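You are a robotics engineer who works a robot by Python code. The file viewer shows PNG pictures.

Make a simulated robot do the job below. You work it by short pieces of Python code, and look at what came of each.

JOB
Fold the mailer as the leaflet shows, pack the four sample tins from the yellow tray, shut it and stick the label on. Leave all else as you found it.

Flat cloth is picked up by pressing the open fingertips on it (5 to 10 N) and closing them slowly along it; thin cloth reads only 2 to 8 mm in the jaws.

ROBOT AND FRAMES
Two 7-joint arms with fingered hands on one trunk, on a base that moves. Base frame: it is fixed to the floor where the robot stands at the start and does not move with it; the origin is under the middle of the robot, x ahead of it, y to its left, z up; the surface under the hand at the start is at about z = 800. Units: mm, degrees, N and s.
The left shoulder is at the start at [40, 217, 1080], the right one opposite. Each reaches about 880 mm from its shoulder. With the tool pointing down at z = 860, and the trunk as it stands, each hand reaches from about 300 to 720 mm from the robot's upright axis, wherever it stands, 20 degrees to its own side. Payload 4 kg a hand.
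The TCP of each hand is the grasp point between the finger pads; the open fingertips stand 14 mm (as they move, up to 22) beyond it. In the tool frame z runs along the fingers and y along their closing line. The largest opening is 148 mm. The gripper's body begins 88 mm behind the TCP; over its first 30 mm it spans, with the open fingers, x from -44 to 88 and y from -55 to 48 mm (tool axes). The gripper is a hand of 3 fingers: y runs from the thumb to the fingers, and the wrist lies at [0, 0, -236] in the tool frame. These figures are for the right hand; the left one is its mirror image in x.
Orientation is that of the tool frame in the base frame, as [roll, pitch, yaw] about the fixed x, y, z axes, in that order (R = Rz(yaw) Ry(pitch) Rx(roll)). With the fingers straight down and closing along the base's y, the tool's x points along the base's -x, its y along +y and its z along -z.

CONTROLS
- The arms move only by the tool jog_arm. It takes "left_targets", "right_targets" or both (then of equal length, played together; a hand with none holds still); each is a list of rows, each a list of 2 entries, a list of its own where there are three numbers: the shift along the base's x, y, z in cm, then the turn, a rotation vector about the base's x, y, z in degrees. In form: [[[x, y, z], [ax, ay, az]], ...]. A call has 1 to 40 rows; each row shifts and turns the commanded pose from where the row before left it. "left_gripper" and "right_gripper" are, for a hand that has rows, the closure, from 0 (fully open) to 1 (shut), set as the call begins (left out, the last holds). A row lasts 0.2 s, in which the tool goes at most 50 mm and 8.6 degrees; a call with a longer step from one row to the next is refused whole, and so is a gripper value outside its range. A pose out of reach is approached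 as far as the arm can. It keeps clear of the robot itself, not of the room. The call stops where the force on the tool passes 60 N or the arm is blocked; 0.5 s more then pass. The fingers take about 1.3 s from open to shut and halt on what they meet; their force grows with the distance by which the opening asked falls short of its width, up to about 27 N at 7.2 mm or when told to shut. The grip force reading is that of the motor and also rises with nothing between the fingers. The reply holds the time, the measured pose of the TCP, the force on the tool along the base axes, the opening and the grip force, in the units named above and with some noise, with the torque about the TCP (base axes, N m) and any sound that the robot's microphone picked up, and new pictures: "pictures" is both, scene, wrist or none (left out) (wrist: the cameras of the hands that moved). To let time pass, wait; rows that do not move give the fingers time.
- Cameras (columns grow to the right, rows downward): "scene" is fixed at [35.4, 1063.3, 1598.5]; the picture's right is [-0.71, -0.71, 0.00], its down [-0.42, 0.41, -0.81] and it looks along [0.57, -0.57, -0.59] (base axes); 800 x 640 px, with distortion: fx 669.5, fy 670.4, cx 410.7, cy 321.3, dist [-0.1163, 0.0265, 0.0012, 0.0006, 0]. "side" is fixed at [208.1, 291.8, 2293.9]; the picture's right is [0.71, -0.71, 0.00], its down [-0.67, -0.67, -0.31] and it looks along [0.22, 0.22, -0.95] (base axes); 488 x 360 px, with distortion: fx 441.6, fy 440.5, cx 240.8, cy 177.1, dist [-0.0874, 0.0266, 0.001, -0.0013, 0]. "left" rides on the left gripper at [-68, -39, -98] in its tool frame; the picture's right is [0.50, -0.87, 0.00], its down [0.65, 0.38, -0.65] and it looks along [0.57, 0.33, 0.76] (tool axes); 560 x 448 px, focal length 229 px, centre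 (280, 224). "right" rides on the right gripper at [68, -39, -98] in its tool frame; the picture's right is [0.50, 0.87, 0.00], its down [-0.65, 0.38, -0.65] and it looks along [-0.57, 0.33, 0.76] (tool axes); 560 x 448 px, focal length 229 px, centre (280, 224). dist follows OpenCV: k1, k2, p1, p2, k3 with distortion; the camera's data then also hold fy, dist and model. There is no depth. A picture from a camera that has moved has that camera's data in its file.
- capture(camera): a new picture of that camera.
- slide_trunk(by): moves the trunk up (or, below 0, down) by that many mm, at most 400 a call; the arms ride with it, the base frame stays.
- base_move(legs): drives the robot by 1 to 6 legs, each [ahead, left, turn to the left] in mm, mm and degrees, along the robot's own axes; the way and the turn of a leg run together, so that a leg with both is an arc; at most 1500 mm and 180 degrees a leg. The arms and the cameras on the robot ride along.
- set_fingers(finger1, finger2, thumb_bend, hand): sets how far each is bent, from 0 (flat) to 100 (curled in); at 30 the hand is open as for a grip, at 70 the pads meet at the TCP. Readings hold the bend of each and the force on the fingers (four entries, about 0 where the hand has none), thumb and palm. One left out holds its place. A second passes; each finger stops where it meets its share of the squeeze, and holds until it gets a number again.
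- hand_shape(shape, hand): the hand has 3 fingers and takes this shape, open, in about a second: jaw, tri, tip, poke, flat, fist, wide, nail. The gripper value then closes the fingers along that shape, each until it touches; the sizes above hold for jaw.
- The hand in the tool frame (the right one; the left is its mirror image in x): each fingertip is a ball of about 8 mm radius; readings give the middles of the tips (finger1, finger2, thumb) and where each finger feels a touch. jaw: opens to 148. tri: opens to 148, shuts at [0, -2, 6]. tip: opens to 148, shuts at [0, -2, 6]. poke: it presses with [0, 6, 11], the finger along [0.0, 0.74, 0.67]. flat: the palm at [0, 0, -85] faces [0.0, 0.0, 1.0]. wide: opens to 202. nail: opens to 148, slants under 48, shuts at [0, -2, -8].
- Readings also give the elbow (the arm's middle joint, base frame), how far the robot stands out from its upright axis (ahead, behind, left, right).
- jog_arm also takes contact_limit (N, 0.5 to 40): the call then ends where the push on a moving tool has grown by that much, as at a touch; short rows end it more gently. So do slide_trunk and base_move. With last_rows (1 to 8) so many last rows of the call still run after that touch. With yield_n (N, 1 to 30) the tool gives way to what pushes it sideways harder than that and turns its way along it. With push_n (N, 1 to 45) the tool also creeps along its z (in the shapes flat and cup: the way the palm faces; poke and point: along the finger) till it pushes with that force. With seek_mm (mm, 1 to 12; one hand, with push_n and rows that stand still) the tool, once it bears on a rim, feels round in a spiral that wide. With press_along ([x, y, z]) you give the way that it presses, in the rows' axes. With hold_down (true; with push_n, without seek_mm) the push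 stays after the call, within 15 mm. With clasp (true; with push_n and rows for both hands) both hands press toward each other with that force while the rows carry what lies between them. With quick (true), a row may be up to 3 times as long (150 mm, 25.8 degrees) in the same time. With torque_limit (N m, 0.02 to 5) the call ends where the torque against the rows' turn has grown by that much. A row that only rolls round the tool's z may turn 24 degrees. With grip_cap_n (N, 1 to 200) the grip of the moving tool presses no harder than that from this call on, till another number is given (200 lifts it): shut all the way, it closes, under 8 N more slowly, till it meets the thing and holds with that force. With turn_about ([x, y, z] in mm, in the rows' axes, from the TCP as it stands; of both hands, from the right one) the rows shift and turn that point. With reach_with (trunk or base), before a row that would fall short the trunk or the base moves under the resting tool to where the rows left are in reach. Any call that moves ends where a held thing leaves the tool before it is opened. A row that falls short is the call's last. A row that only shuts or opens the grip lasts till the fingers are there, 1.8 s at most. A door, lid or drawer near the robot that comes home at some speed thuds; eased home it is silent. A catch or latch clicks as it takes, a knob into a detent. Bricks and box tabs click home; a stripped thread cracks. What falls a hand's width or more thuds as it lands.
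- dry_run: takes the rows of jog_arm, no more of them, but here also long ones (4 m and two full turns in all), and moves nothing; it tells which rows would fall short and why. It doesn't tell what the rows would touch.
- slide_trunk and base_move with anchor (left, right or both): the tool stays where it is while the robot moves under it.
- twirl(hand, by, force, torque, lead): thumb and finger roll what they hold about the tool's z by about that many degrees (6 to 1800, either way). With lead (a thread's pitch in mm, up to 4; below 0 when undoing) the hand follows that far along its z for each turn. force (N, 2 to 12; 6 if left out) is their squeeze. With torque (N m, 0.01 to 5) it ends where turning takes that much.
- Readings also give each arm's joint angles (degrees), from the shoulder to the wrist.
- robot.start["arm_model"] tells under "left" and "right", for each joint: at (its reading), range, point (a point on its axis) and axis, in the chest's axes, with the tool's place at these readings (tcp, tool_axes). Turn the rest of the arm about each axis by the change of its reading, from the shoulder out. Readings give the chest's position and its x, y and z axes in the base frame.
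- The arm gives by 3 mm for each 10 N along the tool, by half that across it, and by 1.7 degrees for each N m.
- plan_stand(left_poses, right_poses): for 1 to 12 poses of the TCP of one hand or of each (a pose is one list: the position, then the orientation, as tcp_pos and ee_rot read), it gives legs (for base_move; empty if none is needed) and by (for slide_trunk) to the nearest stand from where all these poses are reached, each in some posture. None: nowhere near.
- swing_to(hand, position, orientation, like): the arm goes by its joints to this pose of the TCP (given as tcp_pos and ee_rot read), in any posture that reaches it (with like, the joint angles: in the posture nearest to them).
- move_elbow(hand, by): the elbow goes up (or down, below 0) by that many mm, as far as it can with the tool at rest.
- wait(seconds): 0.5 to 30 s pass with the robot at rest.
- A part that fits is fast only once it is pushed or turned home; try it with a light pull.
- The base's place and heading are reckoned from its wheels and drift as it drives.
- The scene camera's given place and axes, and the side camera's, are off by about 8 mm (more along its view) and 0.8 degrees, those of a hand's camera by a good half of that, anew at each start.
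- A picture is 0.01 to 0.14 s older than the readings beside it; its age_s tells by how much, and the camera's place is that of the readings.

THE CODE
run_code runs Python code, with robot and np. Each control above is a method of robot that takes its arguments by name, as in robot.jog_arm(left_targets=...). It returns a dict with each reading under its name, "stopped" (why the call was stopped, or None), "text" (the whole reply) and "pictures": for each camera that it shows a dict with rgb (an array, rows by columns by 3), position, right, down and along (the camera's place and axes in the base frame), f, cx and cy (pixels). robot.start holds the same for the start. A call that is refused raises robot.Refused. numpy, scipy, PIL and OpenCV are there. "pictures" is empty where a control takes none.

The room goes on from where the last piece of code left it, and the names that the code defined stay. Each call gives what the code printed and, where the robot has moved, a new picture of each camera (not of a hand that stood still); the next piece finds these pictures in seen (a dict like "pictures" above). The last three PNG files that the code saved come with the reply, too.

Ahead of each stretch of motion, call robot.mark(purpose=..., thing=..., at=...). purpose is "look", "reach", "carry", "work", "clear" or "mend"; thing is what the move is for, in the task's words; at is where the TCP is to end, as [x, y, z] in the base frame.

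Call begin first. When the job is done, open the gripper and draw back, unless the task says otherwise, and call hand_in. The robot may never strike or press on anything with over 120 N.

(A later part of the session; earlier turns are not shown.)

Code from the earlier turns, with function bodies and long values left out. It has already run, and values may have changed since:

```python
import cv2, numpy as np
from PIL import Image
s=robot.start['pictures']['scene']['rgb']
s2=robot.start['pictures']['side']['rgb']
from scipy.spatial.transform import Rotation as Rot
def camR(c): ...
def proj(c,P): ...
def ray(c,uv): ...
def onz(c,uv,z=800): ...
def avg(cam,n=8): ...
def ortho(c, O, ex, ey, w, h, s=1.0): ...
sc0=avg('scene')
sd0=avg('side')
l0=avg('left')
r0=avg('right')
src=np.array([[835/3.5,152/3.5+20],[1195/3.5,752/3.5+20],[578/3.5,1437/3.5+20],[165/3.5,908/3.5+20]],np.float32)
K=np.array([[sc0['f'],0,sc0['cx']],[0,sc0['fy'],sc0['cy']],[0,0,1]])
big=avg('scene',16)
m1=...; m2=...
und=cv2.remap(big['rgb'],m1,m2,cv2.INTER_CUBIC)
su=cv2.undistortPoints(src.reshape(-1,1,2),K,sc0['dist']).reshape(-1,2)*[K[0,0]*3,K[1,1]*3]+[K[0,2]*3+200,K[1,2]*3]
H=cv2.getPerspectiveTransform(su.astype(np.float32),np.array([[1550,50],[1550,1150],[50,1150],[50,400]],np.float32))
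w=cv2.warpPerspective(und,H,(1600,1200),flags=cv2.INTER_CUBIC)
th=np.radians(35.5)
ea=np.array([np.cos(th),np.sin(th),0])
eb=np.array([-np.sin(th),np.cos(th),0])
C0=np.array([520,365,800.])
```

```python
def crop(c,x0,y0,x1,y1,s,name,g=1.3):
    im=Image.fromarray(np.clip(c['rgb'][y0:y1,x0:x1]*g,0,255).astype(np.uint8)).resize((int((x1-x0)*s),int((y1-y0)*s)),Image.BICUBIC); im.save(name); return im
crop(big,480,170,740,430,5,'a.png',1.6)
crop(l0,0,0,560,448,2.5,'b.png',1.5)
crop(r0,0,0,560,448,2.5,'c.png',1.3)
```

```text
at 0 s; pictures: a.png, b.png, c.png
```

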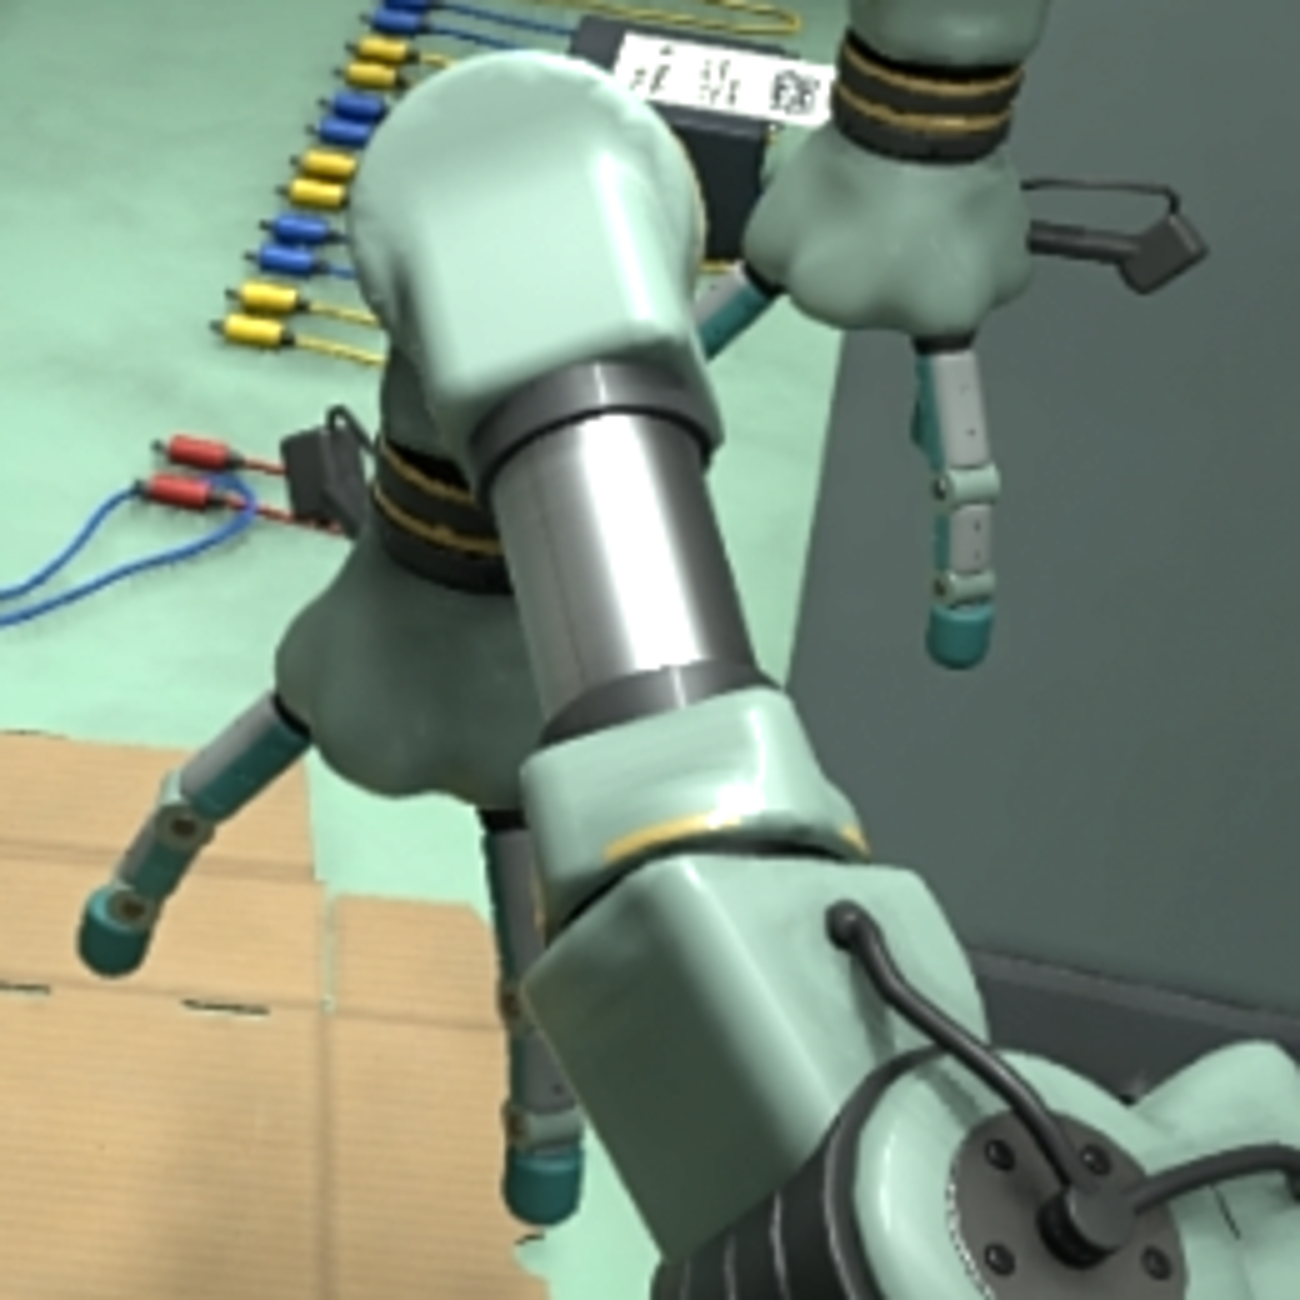

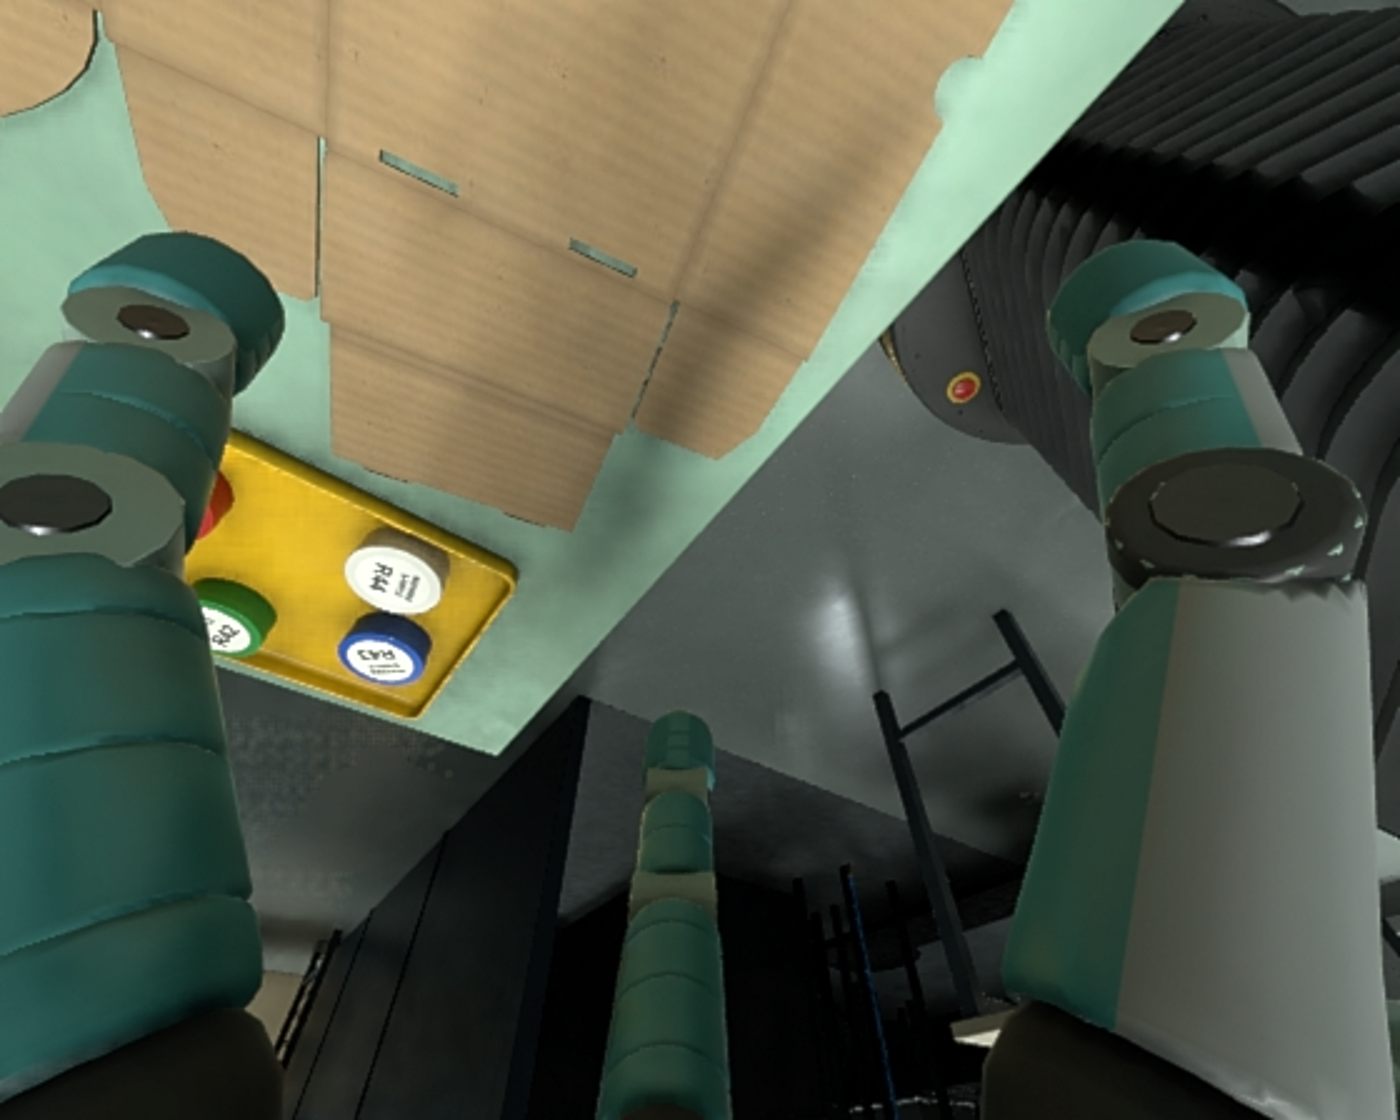

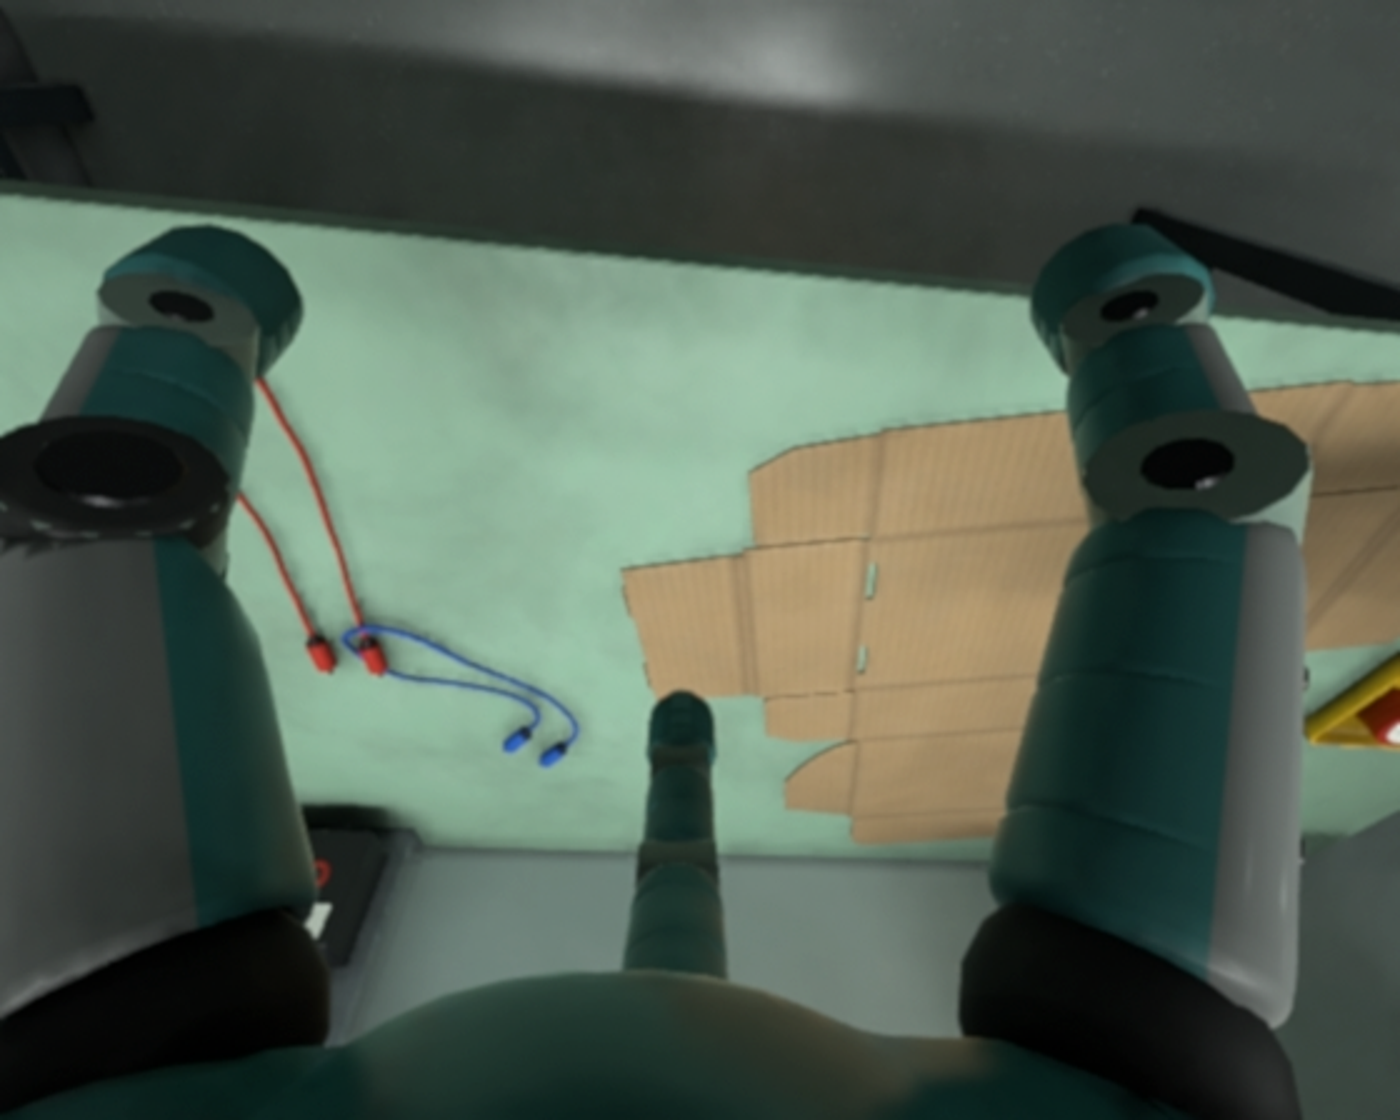

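```python
O0=C0+ea*420+eb*350
ors={}
for c,n in ((big,'sc'),(sd0,'sd'),(l0,'l'),(r0,'r')):
    ors[n]=ortho(c,O0+[0,0,2],-eb,-ea,700,620,2)
for n in 'lr': Image.fromarray(np.clip(ors[n]*1.3,0,255).astype(np.uint8)).save(n+'_o.png')
st=robot.start
def Rof(rpy): return Rot.from_euler('xyz',rpy,degrees=True).as_matrix()
def tips(r,h): return np.array(r[h+'_tcp_pos'])+np.array(r[h+'_fingertips'])@Rof(r[h+'_ee_rot']).T
def draw(c,pts=(),lines=(),box=None,s=3,g=1.3,col=(255,0,0)):
    H,W=c['rgb'].shape[:2]
    x0,y0,x1,y1=box or (0,0,W,H)
    im=cv2.resize(np.clip(c['rgb'][y0:y1,x0:x1]*g,0,255).astype(np.uint8),None,fx=s,fy=s,interpolation=cv2.INTER_CUBIC)
    f=lambda u:(u-[x0,y0]+0.5)*s-0.5
    for p in pts:
        u=f(proj(c,np.array([p]))[0]); r=8*c['f']/np.dot(p-c['position'],c['along'])*s
        if r>0 and abs(u).max()<1e4: cv2.circle(im,tuple((u*16).astype(int)),int(r*16),col,1,cv2.LINE_AA,4)
    for L in lines:
        L=np.asarray(L,float); L=np.concatenate([np.linspace(a,b,8) for a,b in zip(L[:-1],L[1:])])
        u=f(proj(c,L)); ok=(np.abs(u)<8000).all(1)
        for i in range(len(u)-1):
            if ok[i] and ok[i+1]: cv2.line(im,tuple((u[i]*16).astype(int)),tuple((u[i+1]*16).astype(int)),col,1,cv2.LINE_AA,4)
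    return im
T=np.r_[tips(st,'left'),tips(st,'right')]
a=draw(big,T,box=(470,220,720,430),s=4); b=draw(sd0,T,box=(210,200,420,360),s=5)
def hcat(*ims):
    h=max(i.shape[0] for i in ims); return np.concatenate([np.pad(i,((0,h-i.shape[0]),(0,0),(0,0))) for i in ims],1)
Image.fromarray(hcat(a,b)).save('a.png')
print(T,proj(big,T),proj(sd0,T))
```

```text
[[463.1        454.48911789 996.43002178]
 [320.         455.48841823 996.02827706]
 [391.2        332.18912963 996.54347559]
 [377.78851318 105.47706037 974.28050226]
 [520.28899244 105.7784548  974.43074273]
 [448.38898596 -18.42253385 974.48977389]] [[502.03381537 362.17386823]
 [587.01048029 412.06862276]
 [592.384833   346.57002464]
 [669.73946336 301.67011608]
 [597.7466532  269.82683728]
 [666.44793833 259.91065683]] [[262.50078731 217.89605766]
 [228.29497936 251.3136339 ]
 [275.38519464 263.80849828]
 [328.48050296 323.76117185]
 [360.63182727 287.67879098]
 [376.79636058 336.69553955]]
at 0 s; pictures: l_o.png, r_o.png
```

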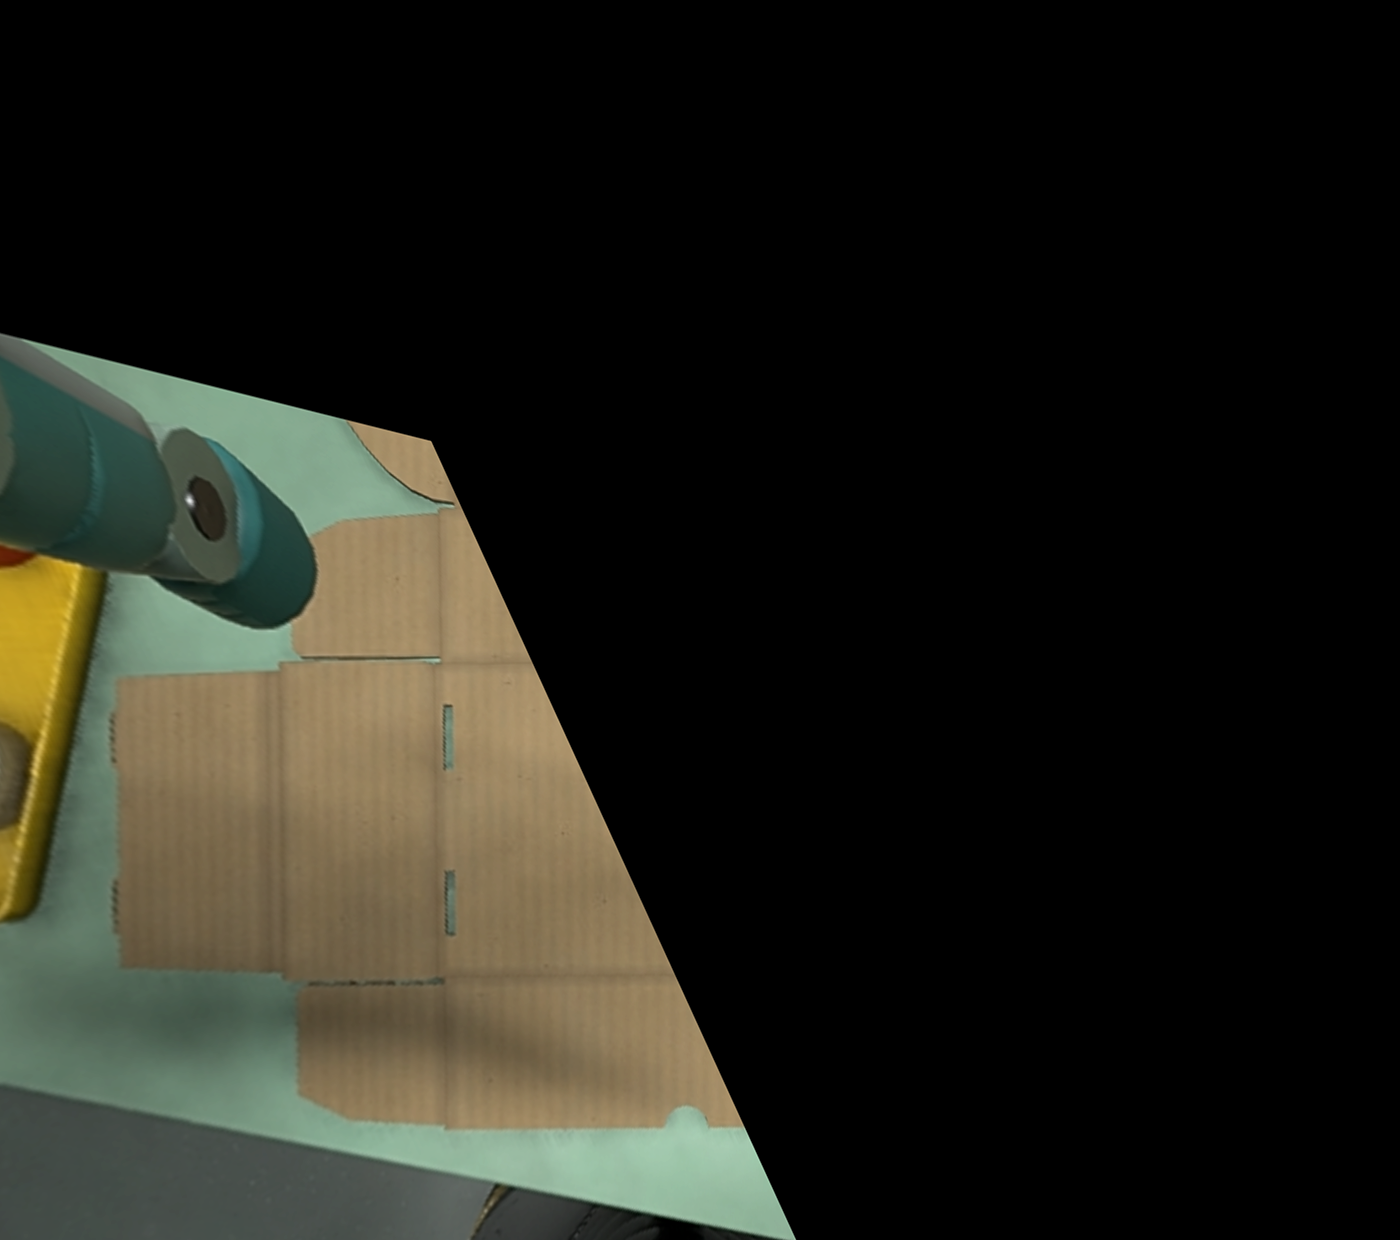

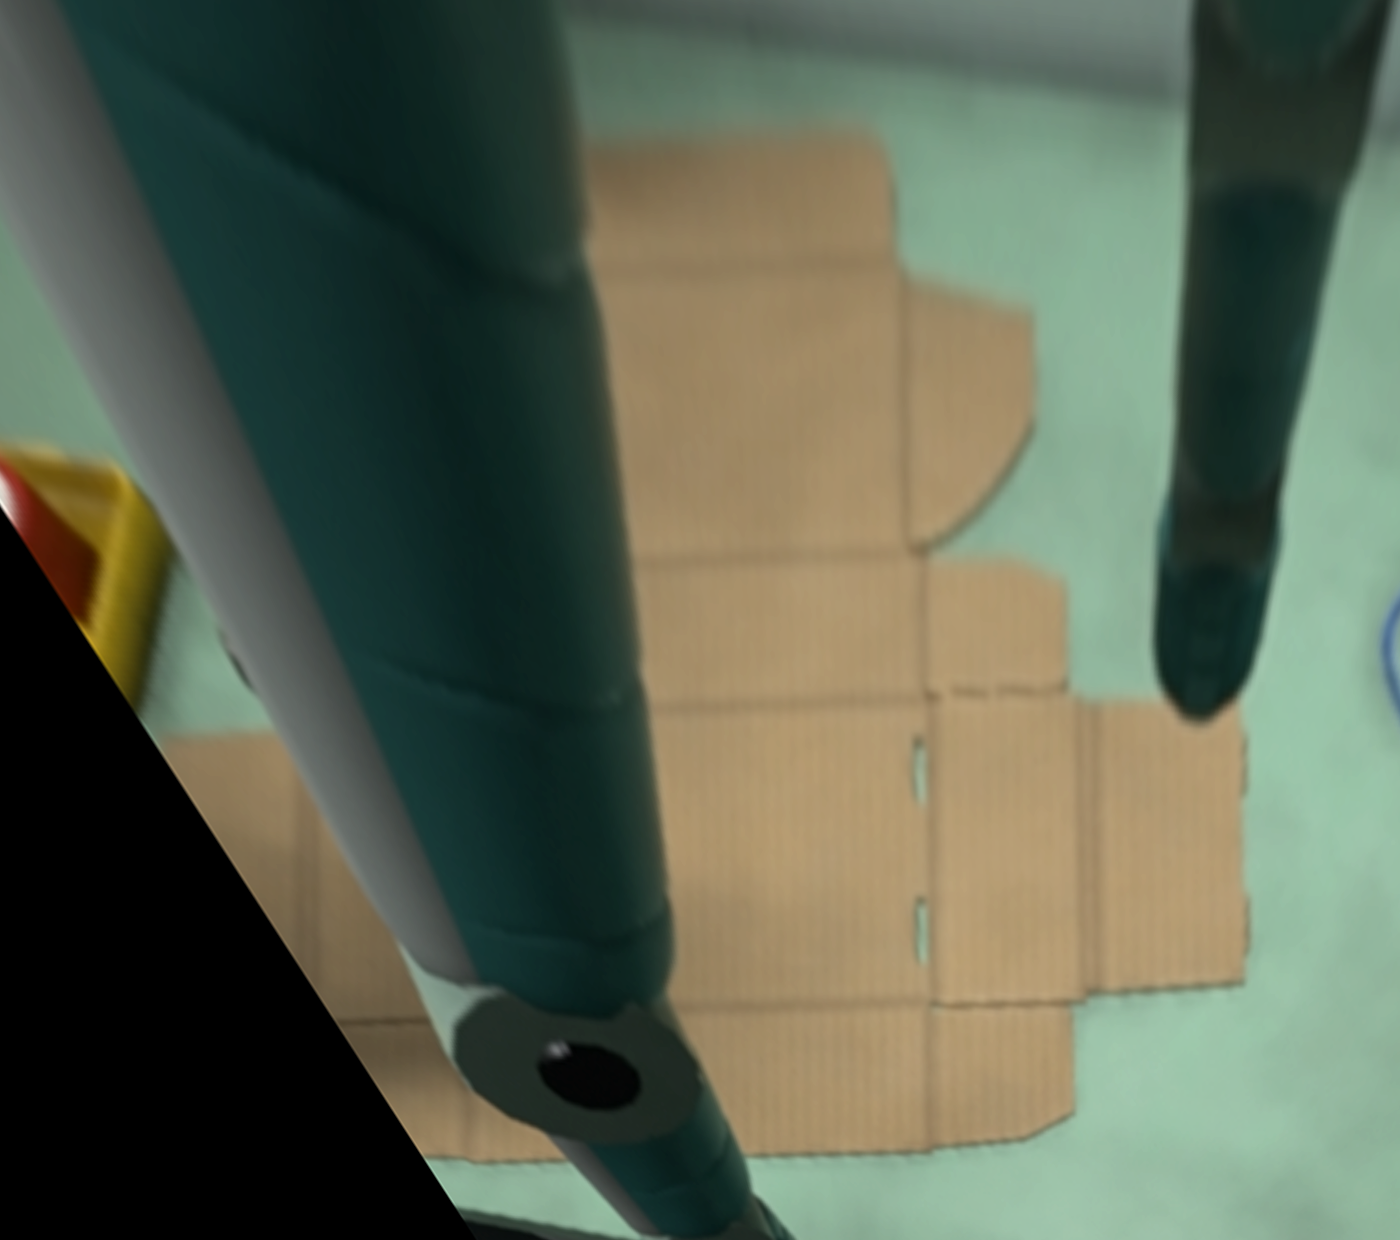

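View /workdir/runs/start0/a.png

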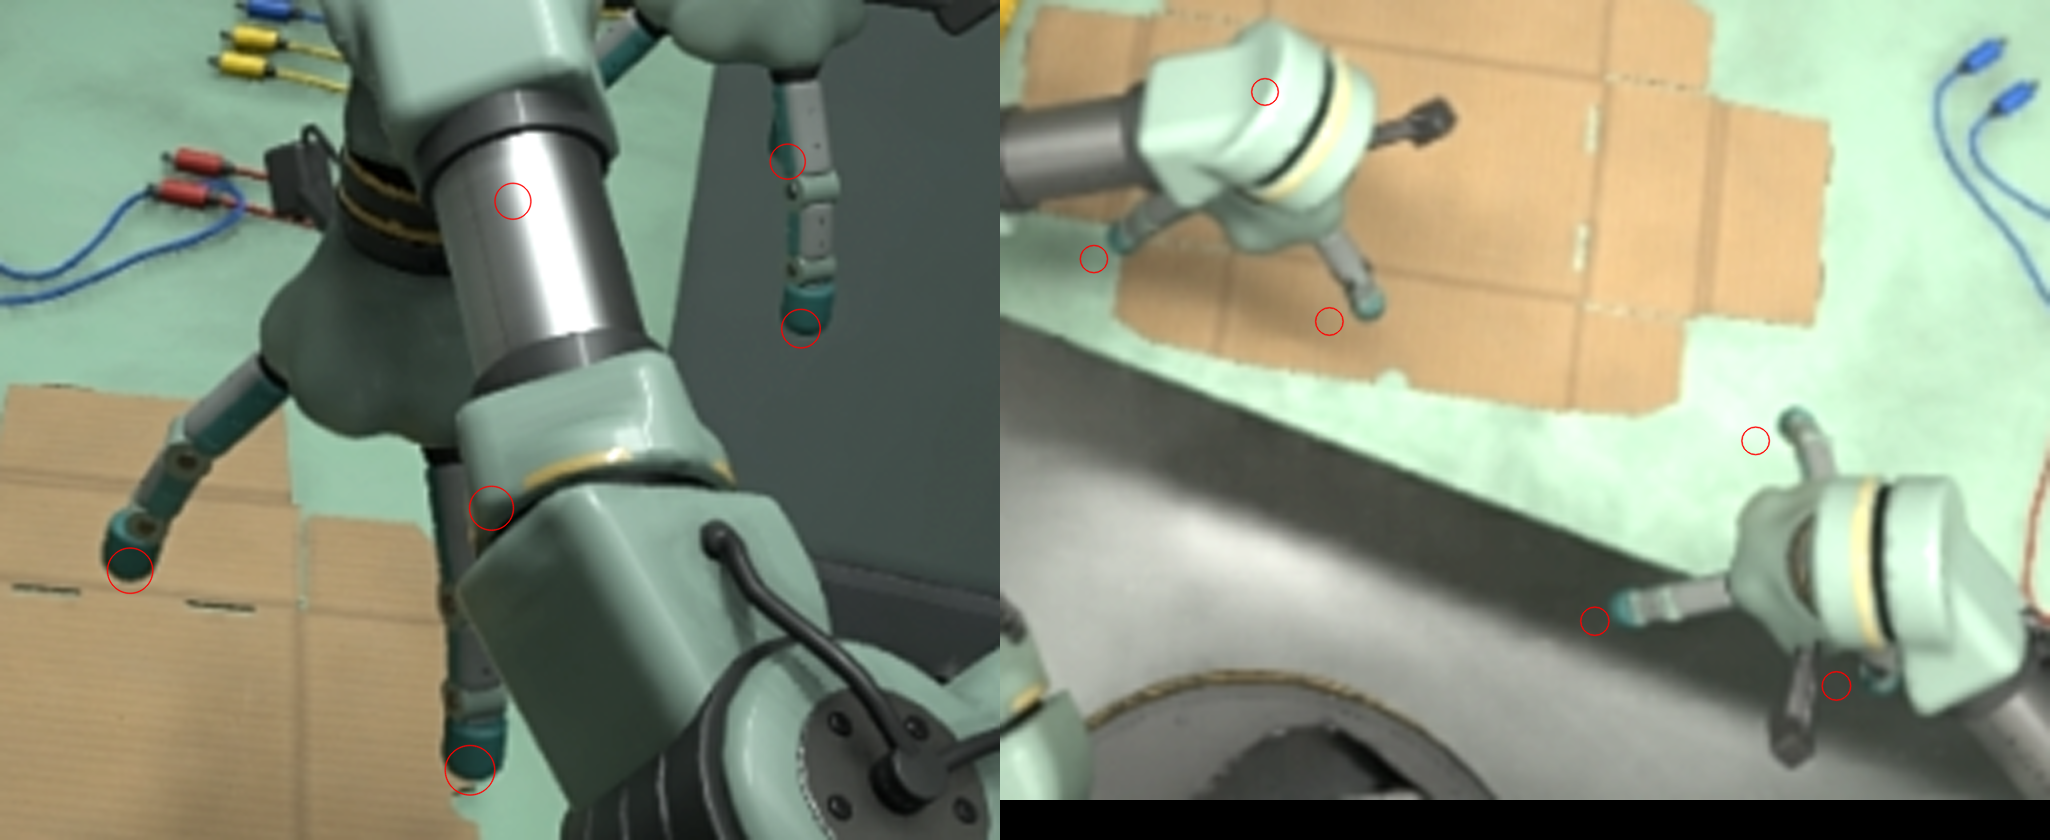

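```python
from scipy.optimize import least_squares
LM=[dict(sc=(472,764),l=(448,737)),dict(sc=(475,926),l=(450,903)),dict(sc=(933,757),sd=(947,715),r=(919,769)),dict(sc=(936,918),sd=(950,882),r=(922,931)),
dict(sc=(148,711),sd=(163,666),l=(119,678)),dict(sc=(153,989),l=(121,966)),dict(sc=(1255,692),sd=(1275,652)),dict(sd=(1277,936),r=(1243,982)),
dict(sc=(328,1110),sd=(340,1074),l=(299,1094)),dict(sc=(1089,1100),sd=(1103,1066),r=(1074,1111)),dict(sc=(707,1122),sd=(720,1085),l=(686,1106)),
dict(sc=(1043,294),sd=(1069,248),r=(1033,311)),dict(sc=(340,310),sd=(361,262)),dict(sc=(906,238),sd=(932,190),r=(900,262)),dict(sc=(472,247),sd=(495,197)),
dict(sc=(1079,567),sd=(1099,524),r=(1064,584)),dict(sc=(317,582),sd=(335,540)),dict(sc=(304,694),l=(281,662)),dict(sc=(309,1001),l=(284,978)),dict(sc=(469,1145),l=(445,1129)),dict(sc=(470,537),sd=(490,495),l=(453,505))]
cams0=dict(sc=big,sd=sd0,l=l0,r=r0)
obs=[]
for i,d in enumerate(LM):
    for n,(px,py) in d.items():
        P=O0-eb*px/2-ea*py/2+[0,0,2 if n in 'lr' else 0]
        obs.append((i,n,proj(cams0[n],P[None])[0]))
def upx(p,box,s): return (np.array(p,float)+0.5)/s-0.5+box
fobs=[('sc',T[0],upx((130,556),(470,220),4)),('sc',T[1],upx((470,754),(470,220),4)),('sc',T[3],upx((803,314),(470,220),4)),
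('sd',T[1],upx((123,238),(210,200),5)),('sd',T[2],upx((369,303),(210,200),5)),('sd',T[3],upx((626,608),(210,200),5)),('sd',T[4],upx((795,421),(210,200),5)),('sd',T[5],upx((880,678),(210,200),5))]
def corr(c,p):
    # p: rotation (deg) and shift (mm) in camera axes
    R=camR(c); R2=Rot.from_rotvec(p[:3],degrees=True).as_matrix()@R
    d=dict(c); d['right'],d['down'],d['along']=R2; d['position']=c['position']+R.T@p[3:]; return d
names=['sc','sd','l','r']
P0=np.array([onz(cams0[[o for o in obs if o[0]==i][0][1]],[o for o in obs if o[0]==i][0][2],802)[:2] for i in range(len(LM))])
def res(x):
    cs={n:corr(cams0[n],x[6*k:6*k+6]) for k,n in enumerate(names)}
    z=x[24]; P=np.c_[x[25:].reshape(-1,2),np.full(len(LM),z)]
    r=[(proj(cs[n],P[i][None])[0]-u)/0.5 for i,n,u in obs]
    r+=[(proj(cs[n],p[None])[0]-u)/0.6 for n,p,u in fobs]
    for k,n in enumerate(names):
        s=np.array([.6,.6,.6,6,6,10]) if n in('sc','sd') else np.array([.35,.35,.35,3,3,4])
        r.append(x[6*k:6*k+6]/s)
    r.append([(z-802)/10])
    return np.concatenate(r)
sol=least_squares(res,np.r_[np.zeros(24),802,P0.ravel()],loss='soft_l1')
np.set_printoptions(precision=2,suppress=True,linewidth=160)
print(sol.x[:24].reshape(4,6),sol.x[24],np.sqrt(np.mean(sol.fun**2)), np.sqrt(np.diag(np.linalg.inv(sol.jac.T@sol.jac)))[[24,25,26]])
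print(sol.fun[2*len(obs):2*len(obs)+16])
CAL={n:sol.x[6*k:6*k+6].copy() for k,n in enumerate(['scene','side','left','right'])}
PL=sol.x[25:].reshape(-1,2)
Cb=PL[:4].mean(0); d=(PL[2]+PL[3]-PL[0]-PL[1]); print(Cb,np.degrees(np.arctan2(d[1],d[0]))+90)
d=PL[6]-PL[4]; print(np.degrees(np.arctan2(d[1],d[0]))+90)
d=PL[11]-PL[12]; print(np.degrees(np.arctan2(d[1],d[0]))+90)
d=(PL[13]+PL[14])/2-PL[10]; th=np.arctan2(d[1],d[0]); print(np.degrees(th))
ev=np.array([np.cos(th),np.sin(th),0]); eu=np.array([np.sin(th),-np.cos(th),0])
print(np.c_[(PL-Cb)@eu[:2],(PL-Cb)@ev[:2]])
```

```text
[[ 0.29  0.15 -0.23  1.88 -0.59 -2.38]
 [ 0.59  0.76  0.12 -1.8   1.16 17.61]
 [-0.1  -0.47  0.23  5.64  0.14 10.49]
 [ 0.13 -0.22 -0.08  8.05  5.16  2.96]] 804.0095865513812 0.6365622832370518 [1.8  1.16 1.52]
[ 0.52  0.26  0.21  0.22 -0.57 -0.7   0.41  0.07 -2.15 -0.2   1.59 -0.34 -0.1   1.39 -1.38 -1.37]
[513.21 375.27] 36.42994796707036
36.43133729758774
36.73061002345115
36.370862421351134
[[-113.91   39.96]
 [-113.54  -40.19]
 [ 113.56   40.36]
 [ 113.89  -40.13]
 [-272.2    69.13]
 [-272.34  -69.34]
 [ 273.32   69.71]
 [ 273.78  -68.67]
 [-187.04 -131.27]
 [ 188.42 -131.46]
 [  -0.33 -139.08]
 [ 173.6   268.69]
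 [-173.45  266.52]
 [ 106.86  297.5 ]
 [-107.52  296.84]
 [ 187.58  132.92]
 [-187.39  131.37]
 [-194.42   76.46]
 [-194.62  -76.08]
 [-117.12 -149.16]
 [-111.02  151.96]]
at 0 s; pictures: none, as the robot has not moved
```

```python
def cal(c,n): return corr(c,CAL[n])
def tri(*pairs):
    A=np.zeros((3,3)); b=np.zeros(3); rs=[]
    for c,uv in pairs:
        d=ray(c,np.array([uv],float))[0]; M=np.eye(3)-np.outer(d,d); A+=M; b+=M@c['position']; rs.append((M,c['position']))
    p=np.linalg.solve(A,b); return p,[round(float(np.linalg.norm(M@(p-o))),1) for M,o in rs]
S=cal(big,'scene'); D=cal(sd0,'side'); Lc=cal(l0,'left'); Rc=cal(r0,'right')
BC=np.array([513.2,375.3,801.5]); BTH=36.4
def BR(): 
    t=np.radians(BTH); return np.array([[np.sin(t),np.cos(t),0],[-np.cos(t),np.sin(t),0],[0,0,1]])
def W(p): return BC+np.asarray(p,float)@BR().T
def B(p): return (np.asarray(p,float)-BC)@BR()
for nm,a,b in [('shelf R front',(358.5,236.5),(306.5,128.5)),('shelf L front',(159,463),(159,80.5)),('leaflet top R',(228.7,40.3),(333.5,25))]:
    p,e=tri((S,a),(D,b)); print(nm,p,B(p),e)
for nm,uv in [('table FL',(126.7,229.3)),('table front',(440,351)),('table back L',(186,101)),('table back R',(462,180))]:
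    p=onz(D,np.array([uv],float),801.5)[0]; print(nm,p,B(p))
for nm,a,b in [('red',(378.5,556),(206.5,175.5)),('white',(471.5,577),(196,209.3)),('green',(379,627.5),(175.5,176.3)),('blue',(464.5,632),(172,205.5))]:
    p,e=tri((S,a),(D,b)); print(nm,p,B(p),e)
# panel model
def panels(ang=None,flat=False):
    a=dict(F=0,Bk=0,Lid=0,T=0,DL=0,DR=0,FL=0,FR=0,BL=0,BRr=0,OL=0,OR=0,RL=0,RR=0,IL=0,IR=0); a.update(ang or {})
    def hinge(p,ax,deg):
        M=np.eye(4); R=Rot.from_rotvec(np.array(ax,float)*deg,degrees=True).as_matrix(); p=np.array([p[0],p[1],1.3]); M[:3,:3]=R; M[:3,3]=p-R@p; return M
    I=np.eye(4); out={}
    def add(n,M,poly): P=np.c_[np.array(poly,float),np.full(len(poly),1.3),np.ones(len(poly))]; out[n]=(P@M.T)[:,:3]
    add('floor',I,[(-119.5,-76),(119.5,-76),(119.5,76),(-119.5,76)])
    MF=hinge((0,-76),(-1,0,0),a['F']); add('F',MF,[(-117,-76),(117,-76),(117,-149.5),(10,-149.5),(0,-139.5),(-10,-149.5),(-117,-149.5)])
    MB=hinge((0,76),(1,0,0),a['Bk']); add('Bk',MB,[(-117,76),(117,76),(117,150.5),(-117,150.5)])
    ML=MB@hinge((0,150.5),(1,0,0),a['Lid']); add('Lid',ML,[(-110,150.5),(110,150.5),(110,297),(-110,297)])
    MT=ML@hinge((0,297),(1,0,0),a['T']); add('T',MT,[(-104,297),(104,297),(104,348),(99,360),(87,365),(-87,365),(-99,360),(-104,348)])
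    for s,k in((-1,'L'),(1,'R')):
        m=lambda P:[(s*x,y) for x,y in P]
        add('D'+k,ML@hinge((s*110,0),(0,-s,0),a['D'+k]),m([(110,153),(122,155.5),(135,163),(155,183),(173.5,215),(173.5,267.5),(110,290)]))
        add('F'+k,MF@hinge((s*117,0),(0,-s,0),a['F'+k]),m([(117,-79),(184,-79),(187.5,-82),(187.5,-131.5),(164,-144),(117,-147)]))
        kk='BL' if s<0 else 'BRr'
        add(kk,MB@hinge((s*117,0),(0,-s,0),a[kk]),m([(117,79),(184,79),(187.5,82),(187.5,132),(164,144),(117,147)]))
        MO=hinge((s*119.5,0),(0,-s,0),a['O'+k]); add('O'+k,MO,m([(119.5,-76),(194.5,-76),(194.5,76),(119.5,76)]))
        MR=MO@hinge((s*194.5,0),(0,-s,0),a['R'+k]); add('R'+k,MR,m([(194.5,-73),(201,-73),(201,73),(194.5,73)]))
        MI=MR@hinge((s*201,0),(0,-s,0),a['I'+k]); add('I'+k,MI,m([(201,-73),(273,-69.3),(273,-54),(276,-53),(276,-27),(273,-26),(273,26),(276,27),(276,53),(273,54),(273,69.3),(201,73)]))
    return out
def plines(ang=None): return [W(np.r_[p,p[:1]]) for p in panels(ang).values()]
def bortho(c,z=2.5,s=2.2,u0=-320,u1=320,v0=-190,v1=390,lines=(),g=1.3):
    im=ortho(c,W([u0,v1,z]),BR()[:,0],-BR()[:,1],u1-u0,v1-v0,s); im=np.clip(im*g,0,255).astype(np.uint8)
    for L in lines:
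        q=B(L); cv2.polylines(im,[(np.c_[(q[:,0]-u0)*s,(v1-q[:,1])*s]*16).astype(np.int32)],False,(255,0,0),1,cv2.LINE_AA,4)
    return im
cnt=[0]
def show(im,n=None):
    cnt[0]+=1; Image.fromarray(im).save(n or f'p{cnt[0]}.png')
show(bortho(S,lines=plines()))
show(bortho(Lc,u0=-300,u1=-60,v0=-160,v1=170,s=4))
```

```text
shelf R front [ 680.1   530.49 1140.73] [-25.87 226.42 339.23] [3.9, 3.9]
shelf L front [ 490.84  940.32 1139.98] [-468.05  317.29  338.48] [1.9, 1.9]
leaflet top R [ 815.28  612.01 1404.13] [-11.27 383.61 602.63] [1.8, 1.8]
table FL [118.25 781.5  801.5 ] [-561.31  -76.84    0.  ]
table front [ 566.06 -221.7   801.5 ] [ 511.89 -311.72    0.  ]
table back L [590.11 996.3  801.5 ] [-454.2   430.42    0.  ]
table back R [1075.12   77.4   801.5 ] [573.24 275.51   0.  ]
red [440.53 722.82 823.98] [-322.85  147.73   22.48] [0.3, 0.3]
white [331.72 659.81 824.72] [-336.69   22.76   23.22] [0.8, 0.8]
green [361.8  794.63 830.09] [-427.36  126.98   28.59] [0.4, 0.4]
blue [283.79 725.82 830.65] [-418.27   23.36   29.15] [0.6, 0.6]
at 0 s; pictures: p1.png, p2.png
```

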